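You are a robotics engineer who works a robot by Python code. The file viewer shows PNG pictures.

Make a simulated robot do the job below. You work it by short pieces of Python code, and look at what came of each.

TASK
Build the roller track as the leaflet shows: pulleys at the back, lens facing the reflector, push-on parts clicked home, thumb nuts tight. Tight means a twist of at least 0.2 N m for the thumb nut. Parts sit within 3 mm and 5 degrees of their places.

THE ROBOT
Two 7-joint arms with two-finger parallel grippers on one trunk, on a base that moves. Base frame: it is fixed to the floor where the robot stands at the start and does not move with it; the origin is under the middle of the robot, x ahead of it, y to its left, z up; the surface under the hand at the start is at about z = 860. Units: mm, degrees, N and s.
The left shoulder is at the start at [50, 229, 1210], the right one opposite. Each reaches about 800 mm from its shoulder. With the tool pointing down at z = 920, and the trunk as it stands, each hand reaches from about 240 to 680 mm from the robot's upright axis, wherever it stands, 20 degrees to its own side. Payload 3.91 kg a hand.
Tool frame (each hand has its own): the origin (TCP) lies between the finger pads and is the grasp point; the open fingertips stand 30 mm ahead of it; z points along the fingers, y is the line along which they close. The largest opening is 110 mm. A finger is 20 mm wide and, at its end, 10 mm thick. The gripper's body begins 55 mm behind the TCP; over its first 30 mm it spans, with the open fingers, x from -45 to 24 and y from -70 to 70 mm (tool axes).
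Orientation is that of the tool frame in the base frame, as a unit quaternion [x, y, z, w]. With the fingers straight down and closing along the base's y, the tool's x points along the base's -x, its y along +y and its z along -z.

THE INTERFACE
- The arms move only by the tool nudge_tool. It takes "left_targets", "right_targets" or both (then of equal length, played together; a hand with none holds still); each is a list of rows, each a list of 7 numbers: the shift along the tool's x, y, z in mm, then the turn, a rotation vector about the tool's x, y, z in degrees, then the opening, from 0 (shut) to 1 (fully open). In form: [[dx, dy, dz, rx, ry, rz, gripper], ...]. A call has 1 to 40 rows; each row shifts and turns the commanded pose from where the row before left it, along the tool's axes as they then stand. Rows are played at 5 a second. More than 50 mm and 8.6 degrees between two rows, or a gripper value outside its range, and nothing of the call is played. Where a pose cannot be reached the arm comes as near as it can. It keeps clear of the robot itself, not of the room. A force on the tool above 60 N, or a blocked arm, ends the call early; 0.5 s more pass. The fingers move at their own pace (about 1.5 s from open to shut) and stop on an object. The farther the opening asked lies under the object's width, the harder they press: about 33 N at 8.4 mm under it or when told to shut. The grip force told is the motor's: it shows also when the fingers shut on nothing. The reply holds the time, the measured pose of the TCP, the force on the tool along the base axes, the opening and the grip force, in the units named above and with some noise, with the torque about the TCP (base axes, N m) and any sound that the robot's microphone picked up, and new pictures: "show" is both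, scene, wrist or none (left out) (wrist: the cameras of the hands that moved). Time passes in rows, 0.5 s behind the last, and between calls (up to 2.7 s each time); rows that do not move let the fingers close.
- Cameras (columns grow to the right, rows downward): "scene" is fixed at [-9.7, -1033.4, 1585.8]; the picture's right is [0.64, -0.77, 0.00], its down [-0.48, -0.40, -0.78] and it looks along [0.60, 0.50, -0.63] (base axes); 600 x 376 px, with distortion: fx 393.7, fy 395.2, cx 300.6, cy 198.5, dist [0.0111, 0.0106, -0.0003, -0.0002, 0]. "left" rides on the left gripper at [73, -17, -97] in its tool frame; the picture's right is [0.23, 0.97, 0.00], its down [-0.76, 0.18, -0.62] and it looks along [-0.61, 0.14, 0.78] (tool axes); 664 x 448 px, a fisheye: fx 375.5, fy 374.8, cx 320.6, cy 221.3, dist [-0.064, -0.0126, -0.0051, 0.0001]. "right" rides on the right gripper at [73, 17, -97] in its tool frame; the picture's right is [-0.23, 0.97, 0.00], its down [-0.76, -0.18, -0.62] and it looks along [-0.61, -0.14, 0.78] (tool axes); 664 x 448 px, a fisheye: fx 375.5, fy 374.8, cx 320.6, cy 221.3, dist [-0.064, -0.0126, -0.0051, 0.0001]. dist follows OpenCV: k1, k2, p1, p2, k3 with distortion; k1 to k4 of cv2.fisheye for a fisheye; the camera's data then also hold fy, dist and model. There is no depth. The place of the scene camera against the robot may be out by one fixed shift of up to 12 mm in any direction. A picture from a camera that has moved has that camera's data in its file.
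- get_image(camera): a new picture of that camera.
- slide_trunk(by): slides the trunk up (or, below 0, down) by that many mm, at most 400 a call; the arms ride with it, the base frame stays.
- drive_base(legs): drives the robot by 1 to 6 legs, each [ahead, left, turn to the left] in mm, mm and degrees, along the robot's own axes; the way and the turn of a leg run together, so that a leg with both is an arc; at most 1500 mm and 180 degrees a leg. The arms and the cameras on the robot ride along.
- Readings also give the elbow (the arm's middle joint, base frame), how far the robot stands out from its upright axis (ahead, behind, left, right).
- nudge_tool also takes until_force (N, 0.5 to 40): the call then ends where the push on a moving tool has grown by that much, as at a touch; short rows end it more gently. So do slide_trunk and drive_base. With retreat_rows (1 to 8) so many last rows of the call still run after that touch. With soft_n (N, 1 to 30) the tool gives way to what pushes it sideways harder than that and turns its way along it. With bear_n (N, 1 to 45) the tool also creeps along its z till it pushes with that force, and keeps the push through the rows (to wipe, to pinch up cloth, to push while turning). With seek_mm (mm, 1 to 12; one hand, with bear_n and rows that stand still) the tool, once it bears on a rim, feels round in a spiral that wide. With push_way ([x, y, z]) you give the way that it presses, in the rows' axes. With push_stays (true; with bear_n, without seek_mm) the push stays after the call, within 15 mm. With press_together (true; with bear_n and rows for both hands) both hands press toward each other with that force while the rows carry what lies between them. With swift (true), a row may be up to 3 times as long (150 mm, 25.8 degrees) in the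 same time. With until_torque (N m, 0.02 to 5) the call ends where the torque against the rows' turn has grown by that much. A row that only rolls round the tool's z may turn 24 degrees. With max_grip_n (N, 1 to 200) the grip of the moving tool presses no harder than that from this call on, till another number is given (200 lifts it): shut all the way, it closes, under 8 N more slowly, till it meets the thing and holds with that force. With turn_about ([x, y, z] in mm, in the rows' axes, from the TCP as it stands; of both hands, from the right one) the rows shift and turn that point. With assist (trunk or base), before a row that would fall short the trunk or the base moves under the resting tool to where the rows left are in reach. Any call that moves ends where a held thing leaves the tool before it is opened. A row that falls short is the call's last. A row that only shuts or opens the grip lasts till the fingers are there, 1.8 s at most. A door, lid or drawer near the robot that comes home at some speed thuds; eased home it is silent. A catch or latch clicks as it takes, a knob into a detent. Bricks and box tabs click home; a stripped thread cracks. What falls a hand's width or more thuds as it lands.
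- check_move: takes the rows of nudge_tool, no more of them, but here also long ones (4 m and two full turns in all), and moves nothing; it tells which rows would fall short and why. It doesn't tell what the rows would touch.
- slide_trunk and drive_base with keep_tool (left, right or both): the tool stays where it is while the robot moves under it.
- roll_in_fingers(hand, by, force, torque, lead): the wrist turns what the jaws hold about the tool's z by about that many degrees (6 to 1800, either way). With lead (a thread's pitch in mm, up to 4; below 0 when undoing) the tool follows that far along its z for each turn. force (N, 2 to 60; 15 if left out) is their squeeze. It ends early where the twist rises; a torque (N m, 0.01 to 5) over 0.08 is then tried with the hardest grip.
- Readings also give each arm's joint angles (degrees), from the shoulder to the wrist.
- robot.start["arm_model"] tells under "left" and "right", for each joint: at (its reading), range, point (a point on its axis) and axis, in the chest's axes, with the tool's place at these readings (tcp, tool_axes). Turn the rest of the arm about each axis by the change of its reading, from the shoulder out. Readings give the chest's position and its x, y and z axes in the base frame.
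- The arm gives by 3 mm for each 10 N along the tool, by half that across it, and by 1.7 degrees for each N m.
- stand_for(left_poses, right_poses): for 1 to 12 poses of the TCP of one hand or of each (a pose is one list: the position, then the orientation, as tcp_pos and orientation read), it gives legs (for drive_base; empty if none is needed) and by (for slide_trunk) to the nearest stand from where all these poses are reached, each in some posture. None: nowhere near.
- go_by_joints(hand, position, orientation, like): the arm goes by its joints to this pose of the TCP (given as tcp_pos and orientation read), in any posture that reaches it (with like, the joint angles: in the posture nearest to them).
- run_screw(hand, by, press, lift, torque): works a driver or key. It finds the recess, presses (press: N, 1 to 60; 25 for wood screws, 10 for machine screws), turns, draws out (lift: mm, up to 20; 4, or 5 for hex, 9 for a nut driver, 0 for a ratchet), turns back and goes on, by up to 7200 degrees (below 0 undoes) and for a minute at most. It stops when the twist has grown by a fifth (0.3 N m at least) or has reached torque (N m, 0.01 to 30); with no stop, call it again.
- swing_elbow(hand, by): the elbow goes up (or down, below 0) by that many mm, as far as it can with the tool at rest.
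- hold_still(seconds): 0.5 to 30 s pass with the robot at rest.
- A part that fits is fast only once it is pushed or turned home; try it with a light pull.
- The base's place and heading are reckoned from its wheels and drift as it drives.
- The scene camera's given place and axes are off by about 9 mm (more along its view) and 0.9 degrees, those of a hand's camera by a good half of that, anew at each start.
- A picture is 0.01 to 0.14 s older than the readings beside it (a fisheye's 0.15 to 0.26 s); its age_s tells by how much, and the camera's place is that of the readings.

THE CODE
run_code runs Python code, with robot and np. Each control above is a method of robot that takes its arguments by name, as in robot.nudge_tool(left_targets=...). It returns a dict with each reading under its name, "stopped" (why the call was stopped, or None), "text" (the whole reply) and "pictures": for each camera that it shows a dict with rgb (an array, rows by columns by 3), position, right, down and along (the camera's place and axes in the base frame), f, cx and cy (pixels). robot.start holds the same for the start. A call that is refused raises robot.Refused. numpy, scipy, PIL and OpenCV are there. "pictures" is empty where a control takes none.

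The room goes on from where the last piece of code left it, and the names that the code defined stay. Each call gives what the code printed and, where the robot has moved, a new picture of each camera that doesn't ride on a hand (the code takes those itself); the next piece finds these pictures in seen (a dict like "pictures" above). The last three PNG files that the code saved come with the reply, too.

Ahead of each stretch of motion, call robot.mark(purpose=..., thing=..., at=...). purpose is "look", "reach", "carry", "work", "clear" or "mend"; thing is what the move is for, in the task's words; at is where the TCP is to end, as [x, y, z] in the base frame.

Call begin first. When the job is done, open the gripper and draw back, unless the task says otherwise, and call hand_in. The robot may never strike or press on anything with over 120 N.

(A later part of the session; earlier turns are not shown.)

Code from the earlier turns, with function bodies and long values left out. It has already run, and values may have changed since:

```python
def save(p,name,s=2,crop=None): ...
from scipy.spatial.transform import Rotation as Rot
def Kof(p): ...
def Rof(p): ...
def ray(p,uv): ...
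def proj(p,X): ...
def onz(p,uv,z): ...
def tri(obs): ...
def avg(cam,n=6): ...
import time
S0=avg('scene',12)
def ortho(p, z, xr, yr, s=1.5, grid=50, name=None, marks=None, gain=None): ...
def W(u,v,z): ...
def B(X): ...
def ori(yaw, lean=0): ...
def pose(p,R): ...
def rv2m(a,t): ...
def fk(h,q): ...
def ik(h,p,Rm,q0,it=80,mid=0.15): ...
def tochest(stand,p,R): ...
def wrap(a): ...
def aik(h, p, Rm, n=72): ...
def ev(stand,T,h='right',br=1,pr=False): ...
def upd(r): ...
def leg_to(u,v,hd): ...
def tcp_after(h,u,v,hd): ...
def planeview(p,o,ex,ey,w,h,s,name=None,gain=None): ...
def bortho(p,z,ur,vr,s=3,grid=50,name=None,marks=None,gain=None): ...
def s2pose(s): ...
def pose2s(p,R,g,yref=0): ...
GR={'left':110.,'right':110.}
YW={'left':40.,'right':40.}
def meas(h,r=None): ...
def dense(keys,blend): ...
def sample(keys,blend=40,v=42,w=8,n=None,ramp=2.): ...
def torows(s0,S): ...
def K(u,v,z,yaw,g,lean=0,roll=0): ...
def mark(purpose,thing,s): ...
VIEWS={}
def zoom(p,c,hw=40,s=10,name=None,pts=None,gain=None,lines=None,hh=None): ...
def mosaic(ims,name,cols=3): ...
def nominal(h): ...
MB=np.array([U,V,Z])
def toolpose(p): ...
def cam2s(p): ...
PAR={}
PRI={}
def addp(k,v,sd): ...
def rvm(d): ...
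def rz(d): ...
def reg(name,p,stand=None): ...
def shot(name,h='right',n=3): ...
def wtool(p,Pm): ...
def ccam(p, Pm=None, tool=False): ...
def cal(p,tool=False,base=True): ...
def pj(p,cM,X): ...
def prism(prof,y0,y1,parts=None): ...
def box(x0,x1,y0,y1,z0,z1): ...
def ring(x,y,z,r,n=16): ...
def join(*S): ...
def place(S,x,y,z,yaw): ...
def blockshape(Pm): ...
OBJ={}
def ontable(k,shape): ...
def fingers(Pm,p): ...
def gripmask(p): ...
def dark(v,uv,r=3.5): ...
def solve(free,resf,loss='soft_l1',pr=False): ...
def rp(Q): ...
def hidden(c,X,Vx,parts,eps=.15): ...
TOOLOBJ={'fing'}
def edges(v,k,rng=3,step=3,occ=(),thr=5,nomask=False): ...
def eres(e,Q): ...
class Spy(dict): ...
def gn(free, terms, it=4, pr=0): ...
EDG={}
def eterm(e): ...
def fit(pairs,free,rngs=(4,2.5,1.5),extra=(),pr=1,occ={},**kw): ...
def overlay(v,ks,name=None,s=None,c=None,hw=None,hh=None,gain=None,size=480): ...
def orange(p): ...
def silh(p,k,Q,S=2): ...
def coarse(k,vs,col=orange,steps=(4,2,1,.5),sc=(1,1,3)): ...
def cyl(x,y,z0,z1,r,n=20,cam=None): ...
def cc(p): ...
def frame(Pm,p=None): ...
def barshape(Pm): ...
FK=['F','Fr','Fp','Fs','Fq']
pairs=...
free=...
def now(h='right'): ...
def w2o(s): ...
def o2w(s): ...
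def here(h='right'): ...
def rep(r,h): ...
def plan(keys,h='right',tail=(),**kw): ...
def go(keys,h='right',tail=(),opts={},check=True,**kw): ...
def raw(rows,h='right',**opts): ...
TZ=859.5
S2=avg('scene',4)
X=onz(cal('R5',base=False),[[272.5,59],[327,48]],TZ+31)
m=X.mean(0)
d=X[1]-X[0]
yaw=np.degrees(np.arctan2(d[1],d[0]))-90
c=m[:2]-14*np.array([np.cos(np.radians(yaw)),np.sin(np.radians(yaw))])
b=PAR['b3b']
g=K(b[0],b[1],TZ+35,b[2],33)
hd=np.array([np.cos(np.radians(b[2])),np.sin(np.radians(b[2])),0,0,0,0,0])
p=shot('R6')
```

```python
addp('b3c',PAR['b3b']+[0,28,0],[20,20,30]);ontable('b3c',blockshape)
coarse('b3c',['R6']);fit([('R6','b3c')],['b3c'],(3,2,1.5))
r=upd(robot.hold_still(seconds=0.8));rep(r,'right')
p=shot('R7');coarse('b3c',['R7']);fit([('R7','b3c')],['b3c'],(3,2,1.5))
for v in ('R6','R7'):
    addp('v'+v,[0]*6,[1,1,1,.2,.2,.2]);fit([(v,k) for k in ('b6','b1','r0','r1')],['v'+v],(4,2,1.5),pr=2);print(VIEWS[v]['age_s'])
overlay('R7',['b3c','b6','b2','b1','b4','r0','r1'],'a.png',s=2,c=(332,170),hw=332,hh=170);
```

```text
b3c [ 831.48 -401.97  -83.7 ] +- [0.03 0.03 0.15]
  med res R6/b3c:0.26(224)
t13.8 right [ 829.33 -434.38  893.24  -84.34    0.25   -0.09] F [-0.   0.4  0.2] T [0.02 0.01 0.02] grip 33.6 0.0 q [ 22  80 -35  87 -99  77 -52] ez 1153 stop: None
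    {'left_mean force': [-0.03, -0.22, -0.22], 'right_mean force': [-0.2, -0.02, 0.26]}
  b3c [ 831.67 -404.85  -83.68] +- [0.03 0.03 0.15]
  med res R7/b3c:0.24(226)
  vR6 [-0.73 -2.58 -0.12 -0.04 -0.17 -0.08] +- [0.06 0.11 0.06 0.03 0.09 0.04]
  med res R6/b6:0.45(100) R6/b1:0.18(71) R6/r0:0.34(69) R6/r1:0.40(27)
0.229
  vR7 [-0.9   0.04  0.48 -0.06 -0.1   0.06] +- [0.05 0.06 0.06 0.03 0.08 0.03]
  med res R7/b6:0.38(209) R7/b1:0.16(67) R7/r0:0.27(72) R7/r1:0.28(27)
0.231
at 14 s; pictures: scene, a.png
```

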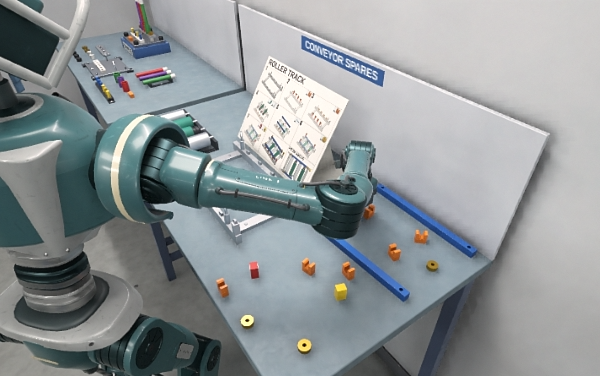

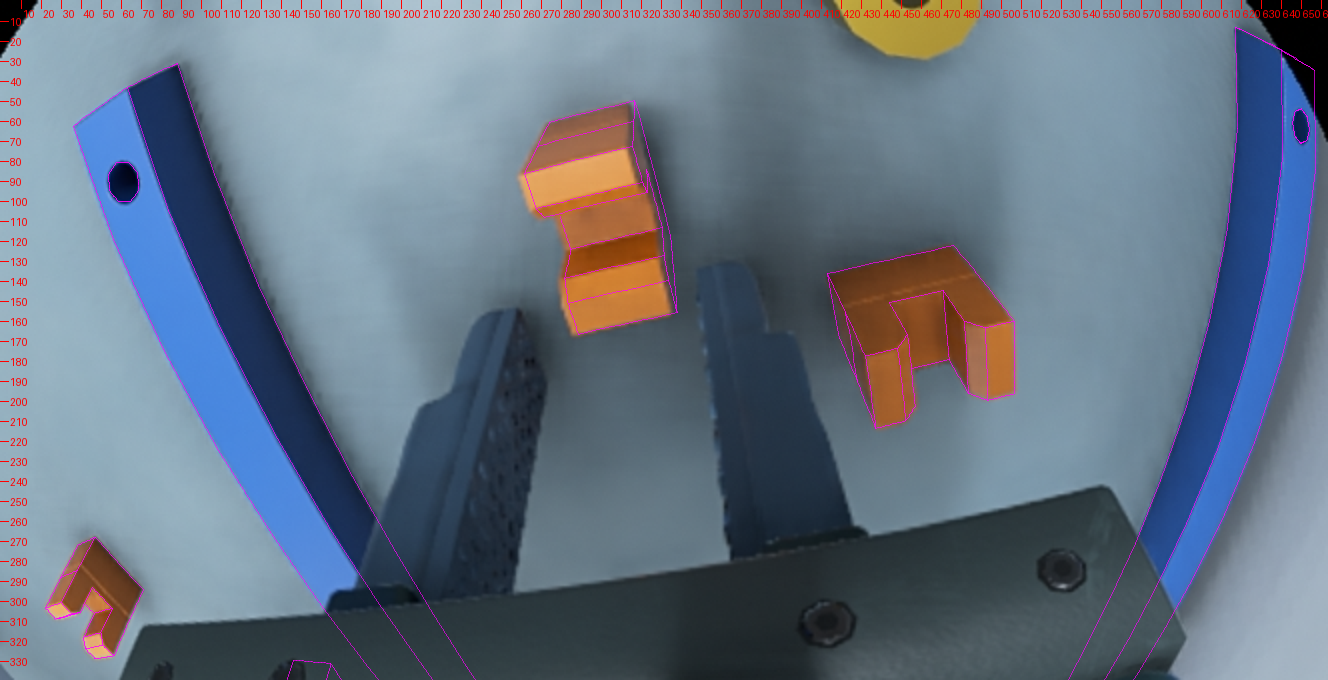

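```python
fit([('R7','b3c')],['b3c'],(2,1.5))
b=PAR['b3c'];g=K(b[0]+.4,b[1],TZ+35,b[2],33)
mark('reach','first push-on bearing block, at its new place',g)
go([g],v=15,tail=[33,33])
p=shot('R8')
overlay('R8',['b3c','fing'],'a.png',s=4,c=(310,190),hw=150,hh=120);
for v in ('R1','R2','R3','L1'): PRI['v'+v]=(np.zeros(6),np.array([1,1,1,.15,.15,.3]))
for v in ('R4','R6'): PRI['v'+v]=(np.zeros(6),np.array([2,2,2,.2,.2,.2]))
PRI['vR7']=(np.zeros(6),np.array([.25,.25,.25,.03,.03,.03]))
pairs+=[('R4',k) for k in ('b6','b2','b1','b4','r0','r1')]+[(v,k) for v in ('R7','R8') for k in ('b6','b1','r0','r1','b3c','fing')]
free+=['vR4','vR7','vR8','b3c']
fit(pairs,free,(3,1.5,1.5),pr=0)
for k in ['mright','mleft','tz','fing','F','Fr','b3c','bdim']+[k for k in free if k[0]=='v']: print(k,PAR[k])
```

```text
b3c [ 831.56 -404.89  -83.42] +- [0.1  0.03 0.33]
  med res R7/b3c:0.40(155)
t15.1 right [ 831.42 -405.75  894.69  -83.51   -0.09    0.33] F [-0.1 -0.9  0.7] T [-0.02  0.01 -0.01] grip 33.6 0.0 q [  27   75  -35   86 -103   81  -51] ez 1135 stop: None
    {'left_mean force': [0.24, -0.07, 0.19], 'right_mean force': [0.01, 0.06, 0.18]}
mright [-2.32  4.86 -1.27  0.19  0.09  0.05]
mleft [-9.03  0.54 13.46  0.37  0.14 -0.29]
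tz [858.78]
fing [ 9.94 30.    0.53]
F [ 646.18 -111.99   -0.33]
Fr [104.03  16.09  28.87 209.97 165.    30.    10.97]
b3c [ 831.06 -405.59  -83.71]
bdim [27.88 15.84 31.   16.57 10.79  2.95  3.05]
vR0 [-0.03  0.02 -0.03  0.   -0.01  0.  ]
vR1 [ 0.4  -1.06 -0.79 -0.07  0.11  0.06]
vR2 [-0.14 -0.44 -0.71 -0.05  0.08  0.09]
vR3 [ 0.07 -0.43 -0.55 -0.08  0.05 -0.03]
vL0 [ 0.02  0.    0.17  0.01 -0.   -0.01]
vL1 [ 0.82  0.1  -0.47  0.04 -0.04 -0.08]
vR4 [-0.29  0.2   0.64  0.08 -0.03 -0.06]
vR7 [-0.63 -0.37 -0.03 -0.04 -0.    0.05]
vR8 [ 0.57  0.47  0.04  0.04  0.01 -0.05]
at 15 s; pictures: scene, a.png
```

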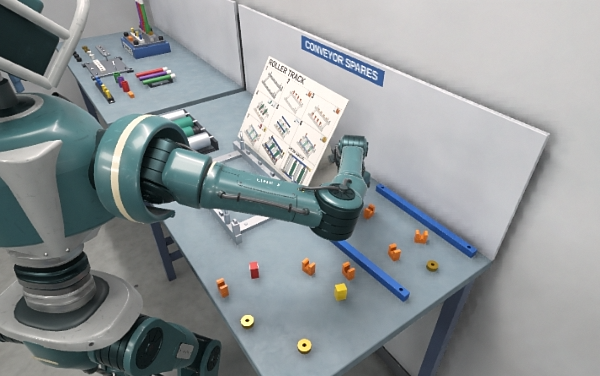

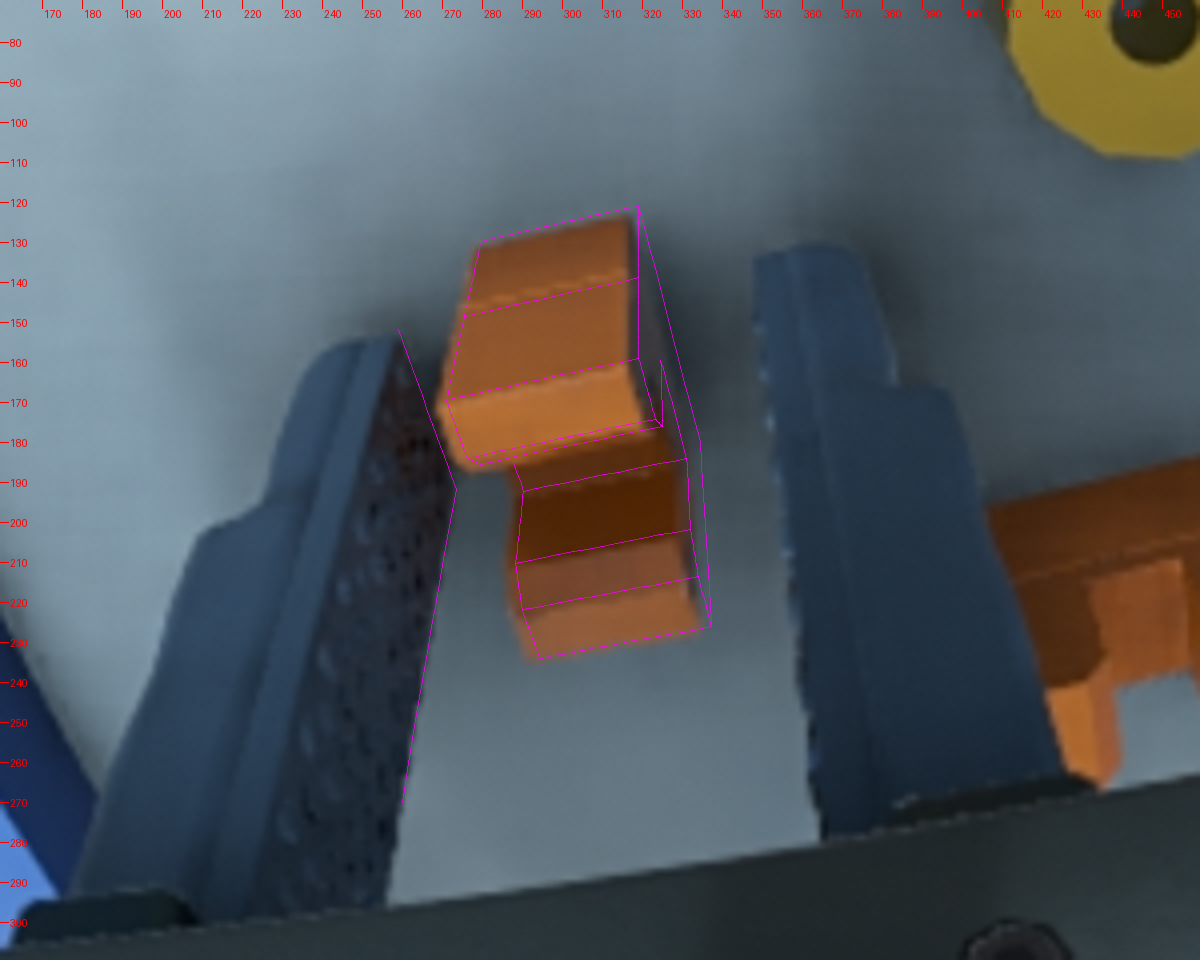

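```python
_reg=reg
def reg(name,p,stand=None):
    _reg(name,p,stand)
    if p['h']!='scene': addp('v'+name,[0]*6,[.8,.8,.6,.08,.08,.1])
for v in ('R0','L0','R7','R8'): PRI['v'+v]=(np.zeros(6),np.array([.8,.8,.6,.08,.08,.1]))
FLIP=np.diag([-1,1,-1.])
def held(k,shape,z,sd=(3,.5,1.5,.5,3,.7)):
    addp(k,[0,0,z,0,0,0],sd);TOOLOBJ.add(k)
    def f(Pm,p=None):
        S=shape(Pm);return S[0]@(rvm(Pm[k][3:])@FLIP).T+Pm[k][:3],S[1],S[2]
    OBJ[k]=f
def fpt(x,y,z): return rz(PAR['F'][2])@[x,y,0]+[*PAR['F'][:2],PAR['tz'][0]+z]
def peg(side,i): return fpt(side*104,112.5-75*i,PAR['Fr'][2])
TZ=859.
r=raw([[0,0,0,0,0,0,0]])
pg=peg(1,0);hv=K(pg[0],pg[1],pg[2]+36+55,-90+PAR['F'][2],0)
mark('carry','bearing block to back rail, peg 1',hv)
s=here();go([s+[0,0,60,0,0,0,0],K(765,-380,1022,-88,0),K(750,-200,1022,-90,0),hv+[0,0,35,0,0,0,0],hv],tail=[0,0],blend=35)
p=shot('H0');held('h0',blockshape,35.7)
fit([('H0','h0')],['h0'],(4,2,1.5))
overlay('H0',['h0','F'],'a.png',s=2,c=(332,170),hw=332,hh=170);overlay('H0',['h0','F'],'b.png',s=5,c=(310,130),hw=110,hh=120);
```

```text
t15.9 right [ 831.45 -405.86  894.7   -83.51   -0.08    0.33] F [ 0.4 -0.4  0.4] T [-0.02 -0.01 -0.03] grip 15.7 33.0 q [  27   75  -35   86 -103   81  -51] ez 1135 stop: None
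    {'left_mean force': [0.09, -0.24, -0.26], 'right_mean force': [0.12, 0.18, 0.22]}
t19.6 right [751.91  -0.75 980.42 -90.5   -0.28  -0.26] F [-0.1 -0.  -1. ] T [-0.    0.01 -0.06] grip 15.7 32.4 q [  77   18  -69   55 -110   96  -16] ez 1144 stop: None
    {'left_mean force': [-0.22, 0.02, 0.01], 'right_mean force': [0.27, -0.33, -0.28]}
  h0 [-0.08 -0.04 36.59  0.15  0.36  0.16] +- [0.2  0.16 0.38 0.45 0.28 0.52]
  med res H0/h0:0.25(73)
at 20 s; pictures: scene, a.png, b.png
```

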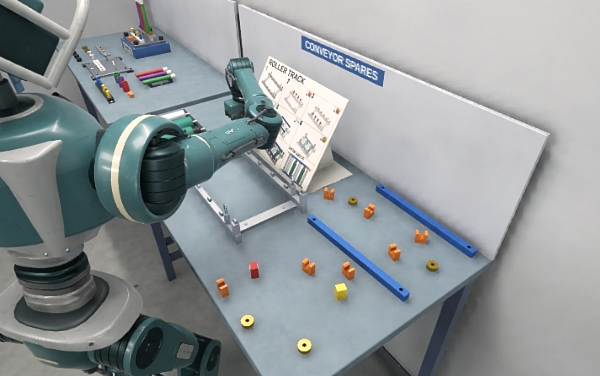

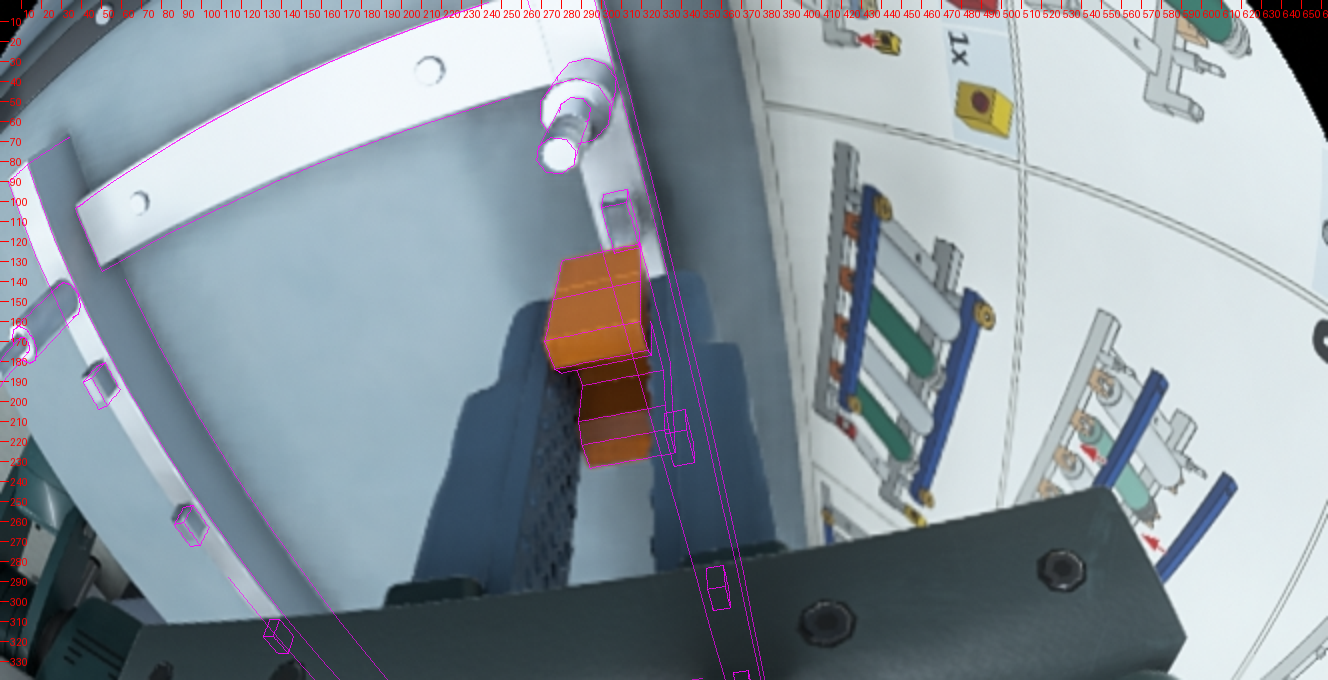

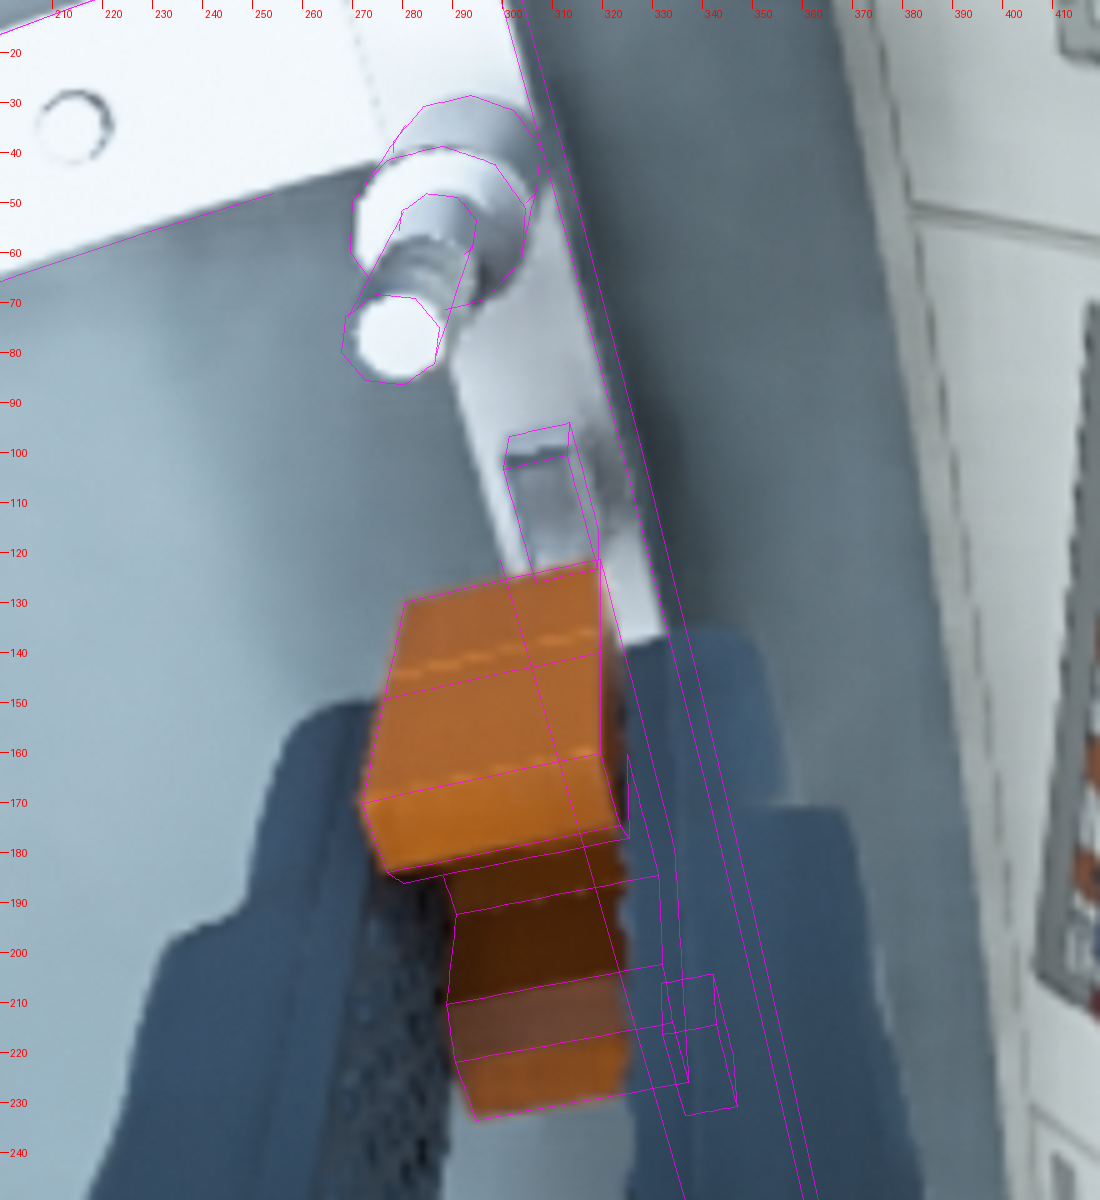

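```python
def fbox(Pm,p):
    g=p['g']/2+.6;return join(*[b for sg in (-1,1) for b in (box(-10,10,sg*g,sg*(g+11),-55,30),box(-10,10,sg*g,sg*(g+15),-55,6))],box(-20,22,-90,90,-70,-54))
OBJ['fbox']=fbox;TOOLOBJ.add('fbox')
_edges=edges
def edges(v,k,rng=3,occ=(),**kw):
    if k in TOOLOBJ and k!='fing': kw['nomask']=True;return _edges(v,k,rng,occ=['fbox'],**kw)
    return _edges(v,k,rng,occ=[o for o in list(occ)+VIEWS[v].get('occ',[]) if o!=k and (k!='fing' or o in TOOLOBJ)],**kw)
def vpose(v):
    p=VIEWS[v];t,Rt=wtool(p,PAR);return pose2s(W(*t),Rot.from_matrix(MB.T@Rt),GR[p['h']],YW[p['h']])
def off(v): return o2w(cam2s(VIEWS[v]))-vpose(v)
def loc(v,ks=('F',),rngs=(3,2,1.5)):
    fit([(v,k) for k in ks],['v'+v],rngs,pr=0)
    print(v,'pose',vpose(v)[:6],'off',off(v)[:6],' '.join('%s:%.2f(%d)'%(k,np.median(np.abs(eres(EDG[v,k],PAR))),len(EDG[v,k]['i'])) for k in ks if (v,k) in EDG))
def aim(k,P_,yaw,g=0,level=True):
    # tool state that puts the held part's origin at P_ with this heading
    Rp=rvm(PAR[k][3:]*([0,1 if level else 0,0]))@FLIP;Rt=rz(yaw)@Rp.T
    return pose2s(W(*(P_-Rt@PAR[k][:3])),Rot.from_matrix(MB.T@Rt),g,yaw)
def partpos(v,k):
    t,Rt=wtool(VIEWS[v],PAR);return t+Rt@PAR[k][:3]
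VIEWS['H0']['occ']=['h0'];loc('H0')
pairs+=[('H0','F'),('H0','h0')];free+=['vH0','h0']
fit(pairs,free,(1.5,1.5),pr=0)
for k in ['mright','tz','h0']+FK: print(k,PAR[k])
print(off('H0'))
pg=peg(1,0);t1=aim('h0',pg+[0,0,13],-90+PAR['F'][2],level=False)+off('H0');print(pg,t1)
mark('carry','bearing block onto back rail, peg 1',t1)
go([t1+[0,0,20,0,0,0,0],t1],v=16,tail=[0,0])
p=shot('H1');p['occ']=['h0'];loc('H1');print(partpos('H1','h0')-pg)
overlay('H1',['h0','F'],'a.png',s=2,c=(332,170),hw=332,hh=170);
```

```text
H0 pose [751.66  -0.99 980.3  -90.06  -0.32  -0.22] off [ 0.25  0.24  0.12 -0.44  0.04 -0.03] F:0.34(375)
mright [-2.27  4.72 -1.38  0.17  0.03  0.08]
tz [858.72]
h0 [ 0.07 -0.07 36.29 -0.03  0.31  0.33]
F [ 646.24 -111.48   -0.45]
Fr [104.14  16.03  29.11 210.04 165.05  29.73  11.06]
Fp [75.14 13.7   6.74 10.56]
Fs [150.17   7.75  60.82   3.35  95.85]
Fq [200.06  15.56  15.52  64.61  10.59   5.91  11.74]
[-0.16 -0.07 -0.13 -0.29  0.03 -0.02  0.  ]
[751.12   0.2  887.83] [751.03   0.06 936.99 -90.74   0.03  -0.02   0.  ]
t21.1 right [749.48  -1.04 936.86 -90.51  -0.06   0.23] F [-0.6 -0.7  0.2] T [ 0.02 -0.    0.02] grip 15.7 33.4 q [  73   17  -71   53 -112   91  -16] ez 1125 stop: None
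    {'left_mean force': [0.05, -0.19, -0.11], 'right_mean force': [0.19, -0.37, -0.32]}
H1 pose [749.14  -1.48 935.93 -90.68  -0.04   0.26] off [ 0.34  0.44  0.93  0.16 -0.02 -0.03] F:0.52(215)
[-1.88 -1.59 11.81]
at 21 s; pictures: scene, a.png
```

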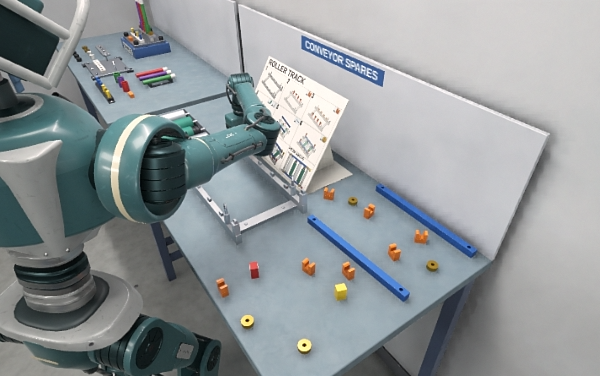

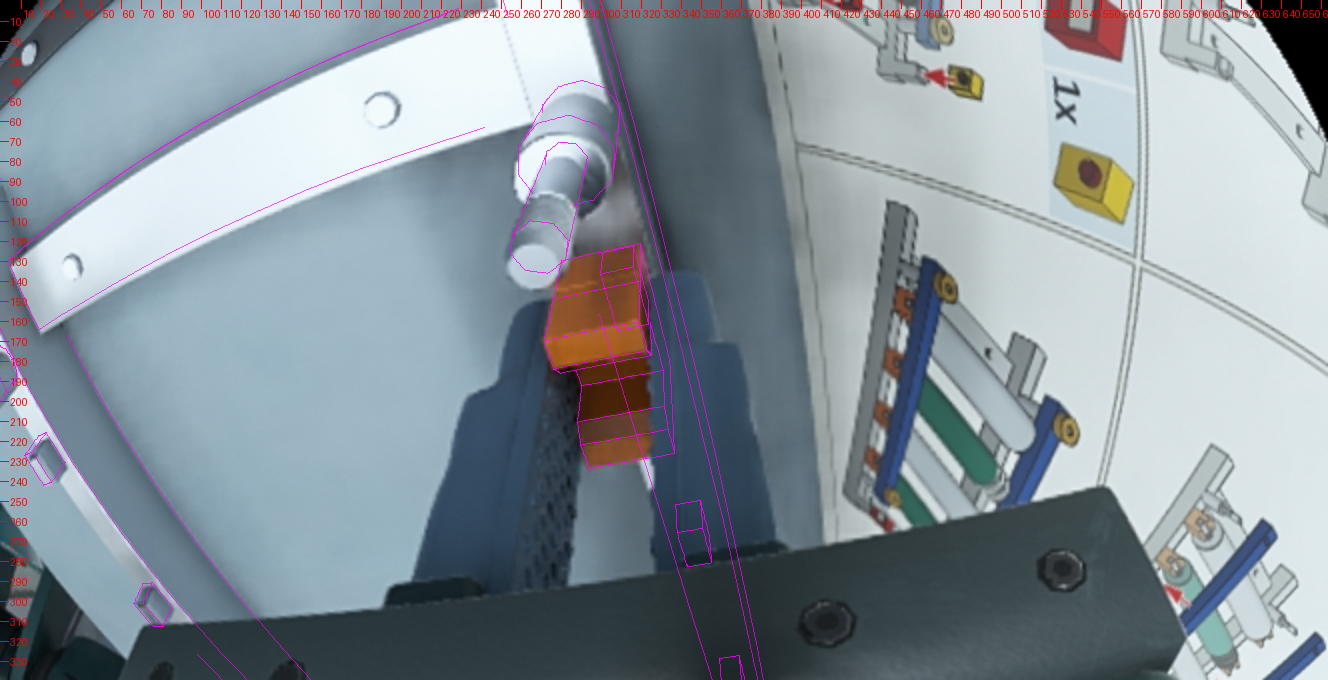

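```python
def score(v,ks,rng=2.5):
    s=0
    for k in ks:
        e=edges(v,k,rng)
        if e: s+=(e['w']*np.exp(-.5*(eres(e,PAR)/.6)**2)).sum()
    return s
def loc(v,ks=('F',),starts=((0,0),(1.5,0),(-1.5,0),(0,1.5),(0,-1.5))):
    best=None
    for st in starts:
        PAR['v'+v]=np.r_[st,0,0,0,0.];fit([(v,k) for k in ks],['v'+v],(6,3,1.5),pr=0);s=score(v,ks)
        if best is None or s>best[0]: best=(s,PAR['v'+v].copy())
    PAR['v'+v]=best[1];fit([(v,k) for k in ks],['v'+v],(1.5,),pr=0)
    print(v,'pose',vpose(v)[:6],'off',off(v)[:6],' '.join('%s:%.2f(%d)'%(k,np.median(np.abs(eres(EDG[v,k],PAR))),len(EDG[v,k]['i'])) for k in ks if (v,k) in EDG))
t=time.time();loc('H1');print(time.time()-t)
pairs+=[('H1','F'),('H1','h0')];free+=['vH1']
fit(pairs,free,(2,1.5),pr=0)
for k in ['mright','tz','h0']+FK: print(k,PAR[k])
pg=peg(1,0)
print(partpos('H0','h0')-pg,partpos('H1','h0')-pg,off('H0'),off('H1'))
print('true',vpose('H1')-vpose('H0'),'cmd',t1-cam2s(VIEWS['H0']),'tcp',meas('right',VIEWS['H1']['r'])-meas('right',VIEWS['H0']['r']))
for v in ['R1','R2','R3','R4','R7','R8','H0','H1']:
    r=VIEWS[v]['r'];x,Rk,_,_=fk('right',r['right_joint angles']);xk=B(np.array(r['chest axes']).T@x+r['chest position'])
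    print(v,'cam-vis',off(v)[:3],'tcp-vis',(meas('right',r)-vpose(v))[:6],'fk-vis',xk-vpose(v)[:3])
overlay('H1',['h0','F'],'a.png',s=4,c=(200,150),hw=180,hh=130);
```

```text
H1 pose [750.99   0.87 937.09 -90.72  -0.13   0.23] off [-1.5  -1.91 -0.24  0.21  0.07 -0.01] F:0.32(315)
0.5684826374053955
mright [-2.24  4.74 -1.39  0.16  0.04  0.09]
tz [858.91]
h0 [ 0.4  -0.02 35.74  0.04  0.08  0.36]
F [ 645.9  -111.93   -0.39]
Fr [104.05  16.02  29.15 209.81 164.87  29.54  11.18]
Fp [75.03 13.78  6.75 10.57]
Fs [150.03   7.74  61.04   3.48  95.6 ]
Fq [199.88  15.49  15.53  64.6   10.41   5.81  11.76]
[ 0.68 -0.53 56.72] [-0.15  0.89 13.24] [ 0.39  0.51 -0.09 -0.35  0.01 -0.    0.  ] [-0.93 -1.32 -0.18  0.14  0.06  0.02  0.  ]
true [ -1.12   1.54 -43.48  -0.51   0.18   0.46   0.  ] cmd [ -0.89   0.81 -43.43  -0.24   0.31   0.24   0.  ] tcp [ -3.2    2.36 -43.6    0.07   0.3    0.2    0.  ]
R1 cam-vis [-0.2   0.85  0.78] tcp-vis [-2.24 -0.17 -0.08  0.03 -0.05  0.07] fk-vis [-0.7   0.86  0.27]
R2 cam-vis [0.35 0.38 0.68] tcp-vis [ 1.41  0.44  0.62  0.16  0.02 -0.02] fk-vis [-0.16  1.53  0.28]
R3 cam-vis [0.23 0.4  0.49] tcp-vis [ 0.09  0.53 -0.33  0.07  0.24 -0.1 ] fk-vis [-0.34  2.46 -0.24]
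R4 cam-vis [ 0.57 -0.18 -0.69] tcp-vis [-0.15  0.1  -1.29 -0.   -0.13  0.19] fk-vis [-0.74  1.04 -1.28]
R7 cam-vis [ 0.92  0.36 -0.04] tcp-vis [-0.06  0.32 -0.57 -0.07 -0.09  0.04] fk-vis [-0.7   1.72  0.25]
R8 cam-vis [-0.33 -0.54 -0.14] tcp-vis [ 0.42 -0.81  0.97 -0.01 -0.26  0.05] fk-vis [-0.63  0.83  0.18]
H0 cam-vis [ 0.39  0.51 -0.09] tcp-vis [ 0.79 -0.7  -0.42 -0.43 -0.03  0.21] fk-vis [-0.65  1.6   0.48]
H1 cam-vis [-0.93 -1.32 -0.18] tcp-vis [-1.29  0.13 -0.54  0.15  0.09 -0.05] fk-vis [-1.55  1.07 -0.32]
at 21 s; pictures: a.png
```

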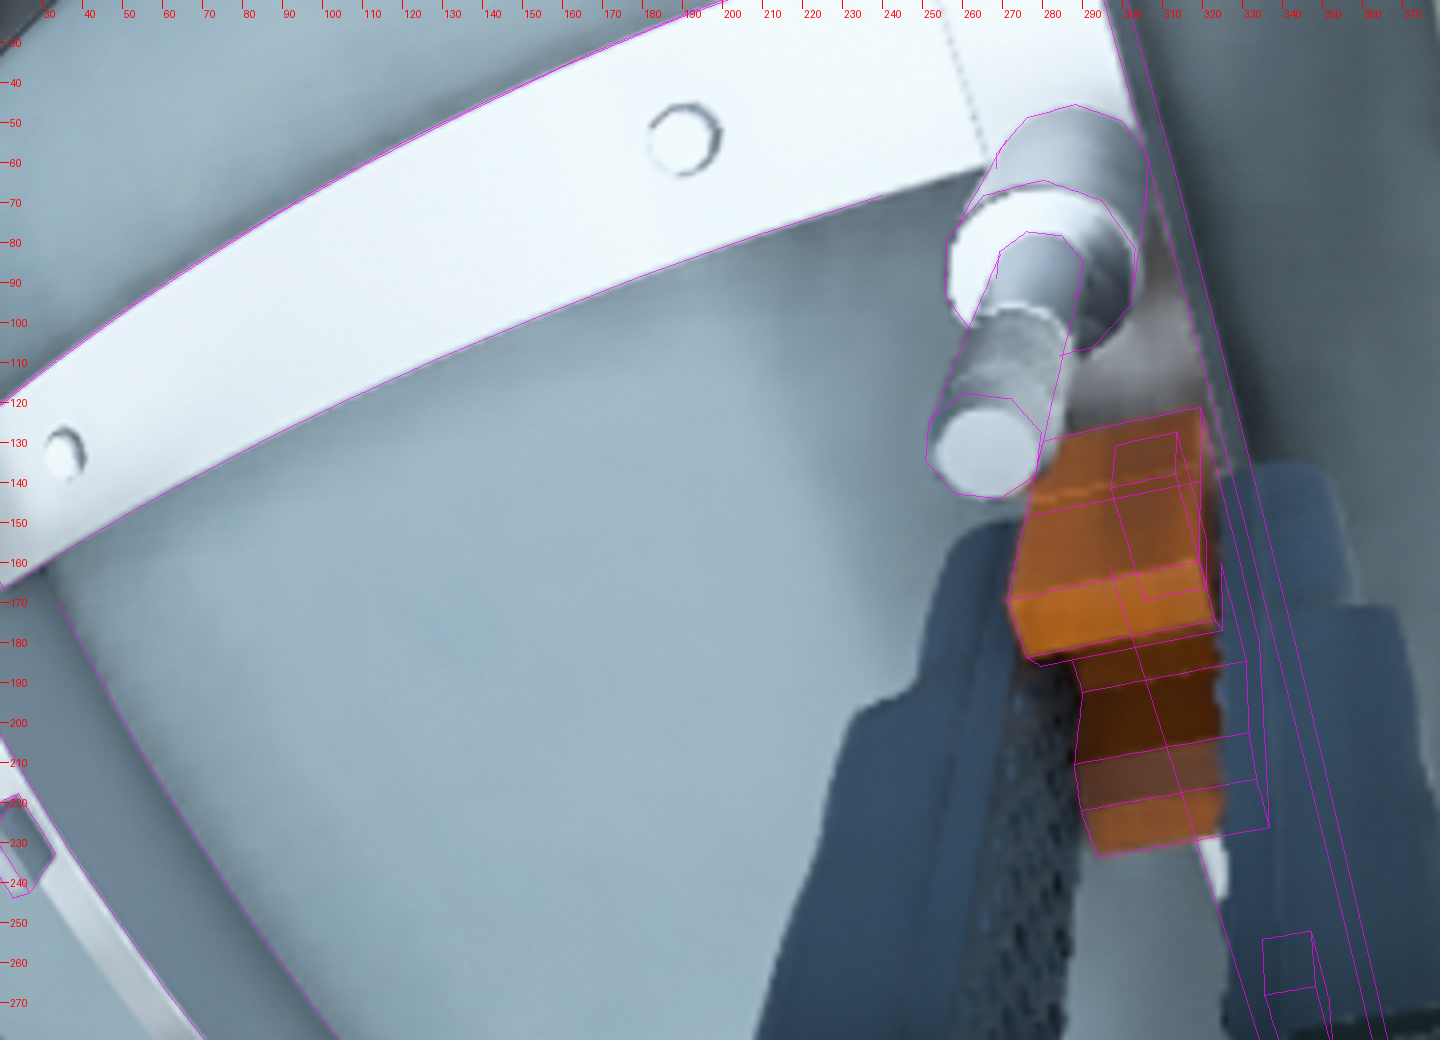

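```python
VSD=np.array([.8,.8,.6,.15,.15,.15])
def reg(name,p,stand=None):
    _reg(name,p,stand)
    if p['h']!='scene': addp('v'+name,[0]*6,VSD)
for v in ('R0','L0','R7','R8','H0','H1'): PRI['v'+v]=(np.zeros(6),VSD)
CUR={}   # best known world pose of each tool
def plan(keys,h='right',tail=(),**kw):
    s0=CUR[h].copy() if CUR.get(h) is not None else here(h);s0[6]=GR[h]
    ks=[s0]+[np.array(k,float) for k in keys];S=list(sample(ks,**kw)) if keys else []
    last=ks[-1]
    for g in tail: last=np.r_[last[:6],g];S.append(last)
    return torows(s0,S),last
def go(keys,h='right',tail=(),opts={},check=True,**kw):
    rows,last=plan(keys,h,tail,**kw)
    if check:
        t=robot.check_move(**{h+'_targets':rows})['text']
        if t!='every row is in reach': raise RuntimeError(t)
    r=upd(robot.nudge_tool(**{h+'_targets':rows},**opts));GR[h]=last[6];YW[h]=last[3];rep(r,h);CUR[h]=None if r['stopped'] else last
    if r['stopped'] and 'until_force' not in opts: raise RuntimeError(r['stopped'])
    return r
def raw(rows,h='right',**opts):
    r=upd(robot.nudge_tool(**{h+'_targets':[[float(a) for a in x] for x in rows]},**opts));GR[h]=rows[-1][6]*110;rep(r,h)
    if 'bear_n' in opts or np.abs(np.array(rows)[:,:6]).max()>0: CUR[h]=None
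    return r
NV=[1]
def look(ks=('F',),occ=(),h='right'):
    NV[0]+=1;v='H%d'%NV[0];p=shot(v,h,2);p['occ']=list(occ)
    for k in occ:
        if k in TOOLOBJ: fit([(v,k)],[k],(5,2.5,1.5),pr=0);print(' held',k,PAR[k],'res %.2f(%d)'%(np.median(np.abs(eres(EDG[v,k],PAR))),len(EDG[v,k]['i'])))
    if ks: loc(v,ks);CUR[h]=vpose(v)
    return v
CUR['right']=vpose('H1');fy=-90+PAR['F'][2]
t1=aim('h0',pg+[0,0,11.5],fy,level=False);t2=t1-[0,0,11.5+7,0,0,0,0]
mark('work','push bearing block home on back rail, peg 1',t1-[0,0,11.5,0,0,0,0])
r=go([t1,t2],v=2.5,blend=.5,ramp=1,opts=dict(until_force=18))
v=look(occ=['h0']);print(partpos(v,'h0')-pg)
overlay(v,['h0','F'],'a.png',s=4,c=(260,150),hw=150,hh=130);
```

```text
t23.4 right [750.81  -0.94 925.9  -90.46   0.1    0.11] F [-1.6 -3.3 15.8] T [-0.06  0.05 -0.02] grip 15.7 33.6 q [  72   16  -71   51 -112   90  -17] ez 1126 stop: None
    {'heard': 'snap'}
 held h0 [ 0.42  0.02 35.54  0.02 -0.14  0.31] res 0.27(142)
H2 pose [750.85  -0.56 925.3  -90.7   -0.12   0.1 ] off [-0.04 -0.38  0.6   0.24  0.22  0.01] F:0.30(290)
[0.27 0.08 1.7 ]
at 23 s; pictures: scene, a.png
```

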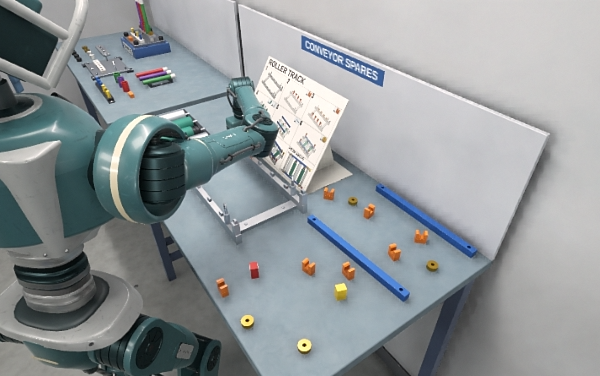

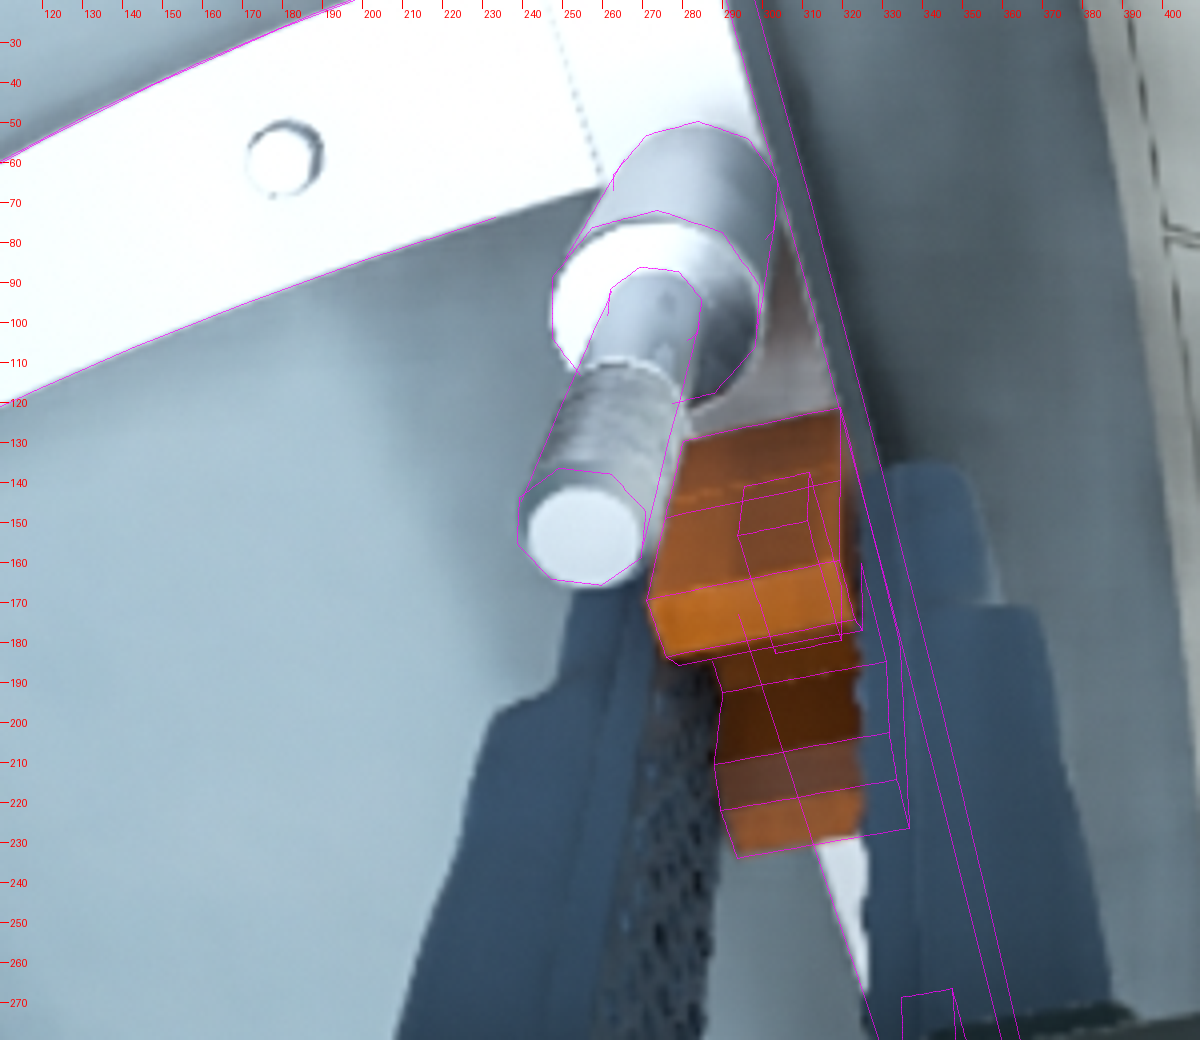

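```python
mark('work','light pull on the bearing block',vpose(v))
r=raw([[0,0,-2,0,0,0,0],[0,0,-2,0,0,0,0]])
fz=r['right_wrist_force'][2]
if fz>-2.5:
    d=min(8,(fz+4)*.5);r=raw([[0,0,-d/2,0,0,0,0]]*2+[[0]*7]*2)
```

```text
t24.0 right [750.85  -0.86 925.93 -90.45   0.12   0.09] F [-0.8 -3.6  9.1] T [ 0.12 -0.03 -0.01] grip 15.7 33.4 q [  72   16  -71   51 -112   90  -17] ez 1123 stop: None
t24.9 right [750.87  -0.87 925.97 -90.45   0.14   0.04] F [-0.4 -1.5 -1.8] T [ 0.15 -0.06 -0.02] grip 15.7 33.1 q [  72   17  -71   52 -112   90  -17] ez 1127 stop: None
    {'left_mean force': [-0.06, 0.36, -0.1], 'right_mean force': [-1.06, -0.76, -2.35]}
at 25 s; pictures: scene
```

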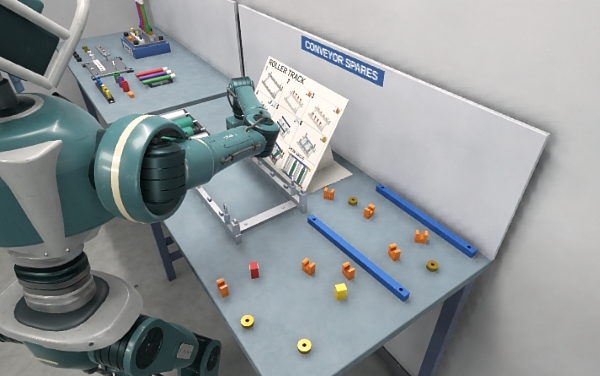

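```python
SEAT=889.6;DONE=[]
def addplaced(side,i):
    k='q%d%d'%(side>0,i);pg=peg(side,i);addp(k,[pg[0],pg[1],SEAT,-90+PAR['F'][2]],[.3,.3,.3,.7])
    OBJ[k]=lambda Pm,p=None:place(blockshape(Pm),*Pm[k]);DONE.append(k);return k
addplaced(1,0)
LOOSE=['b0','b1','b2','b4','b5','b6','b7','r0','r1','n0','n1','n2','n3']
def near(pt,d=190,skip=()): return [k for k in LOOSE if k not in skip and (k[0]=='r' or np.linalg.norm(PAR[k][:2]-pt[:2])<d)]
def up(s,dz,g=None): s=np.array(s,float);s[2]+=dz;s[6]=s[6] if g is None else g;return s
def atz(s,z,g=None): return up(s,z-s[2],g)
def release(thing,g=32,h='right'):
    s=CUR[h] if CUR.get(h) is not None else here(h);mark('clear',thing,s);raw([[0,0,0,0,0,0,g/110]],h);s=s.copy();s[6]=g;return s
CUR['right']=up(vpose('H2'),1.5)
s=release('bearing block')
b=PAR['b4'];g=K(b[0],b[1],TZ+35.5,b[2],32)
mark('reach','second bearing block',g)
go([atz(s,1015),K(755,-300,1015,-95,32),atz(g,1005),up(g,55)],tail=[32,32],blend=40)
v=look(near(g));overlay(v,near(g),'a.png',s=2,c=(332,170),hw=332,hh=170)
# partition and leaflet
print(onz(cal('R2',base=False),[[497,179],[520,163],[560,132],[590,112]],TZ),onz(cal('R1',base=False),[[200,239],[240,254],[273,267],[28,168]],TZ))
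print(onz(cal('R1',base=False),[[308,154],[256,246]],TZ),onz(cal('R2',base=False),[[544,117]],TZ))
save(S0,'b.png',4,(330,80,580,290))
```

```text
t25.5 right [749.54  -0.24 928.26 -90.24   0.3   -0.26] F [-0.1  0.2 -0.5] T [-0.03  0.03  0.01] grip 31.8 0.0 q [  72   17  -71   52 -112   90  -17] ez 1124 stop: None
    {'left_mean force': [0.3, -0.29, -0.01], 'right_mean force': [-0.74, -0.39, -1.3]}
t29.8 right [ 832.65 -583.34  953.47 -103.82    0.4     0.12] F [ 0.6  0.5 -0.8] T [-0.03 -0.01  0.  ] grip 31.8 0.0 q [ 49 100 -70  81 -80  71 -55] ez 1236 stop: None
    {'left_mean force': [-0.25, 0.14, 0.04], 'right_mean force': [0.14, 0.12, -0.01]}
H3 pose [ 832.24 -583.46  954.19 -103.83    0.35    0.07] off [ 0.41  0.12 -0.72  0.01  0.04  0.05] b2:0.16(119) b4:0.25(146) b7:0.21(135) r0:0.10(62) r1:0.11(54) n3:0.75(54)
[[1020.57 -364.01  859.  ]
 [1021.35 -323.72  859.  ]
 [1019.88 -246.9   859.  ]
 [1025.26 -183.95  859.  ]] [[1013.67 -352.22  859.  ]
 [1013.2  -278.78  859.  ]
 [1015.38 -216.52  859.  ]
 [1023.04 -732.43  859.  ]]
[[ 790.18 -258.69  859.  ]
 [ 982.63 -260.61  859.  ]] [[ 983.05 -260.43  859.  ]]
at 30 s; pictures: scene, a.png, b.png
```

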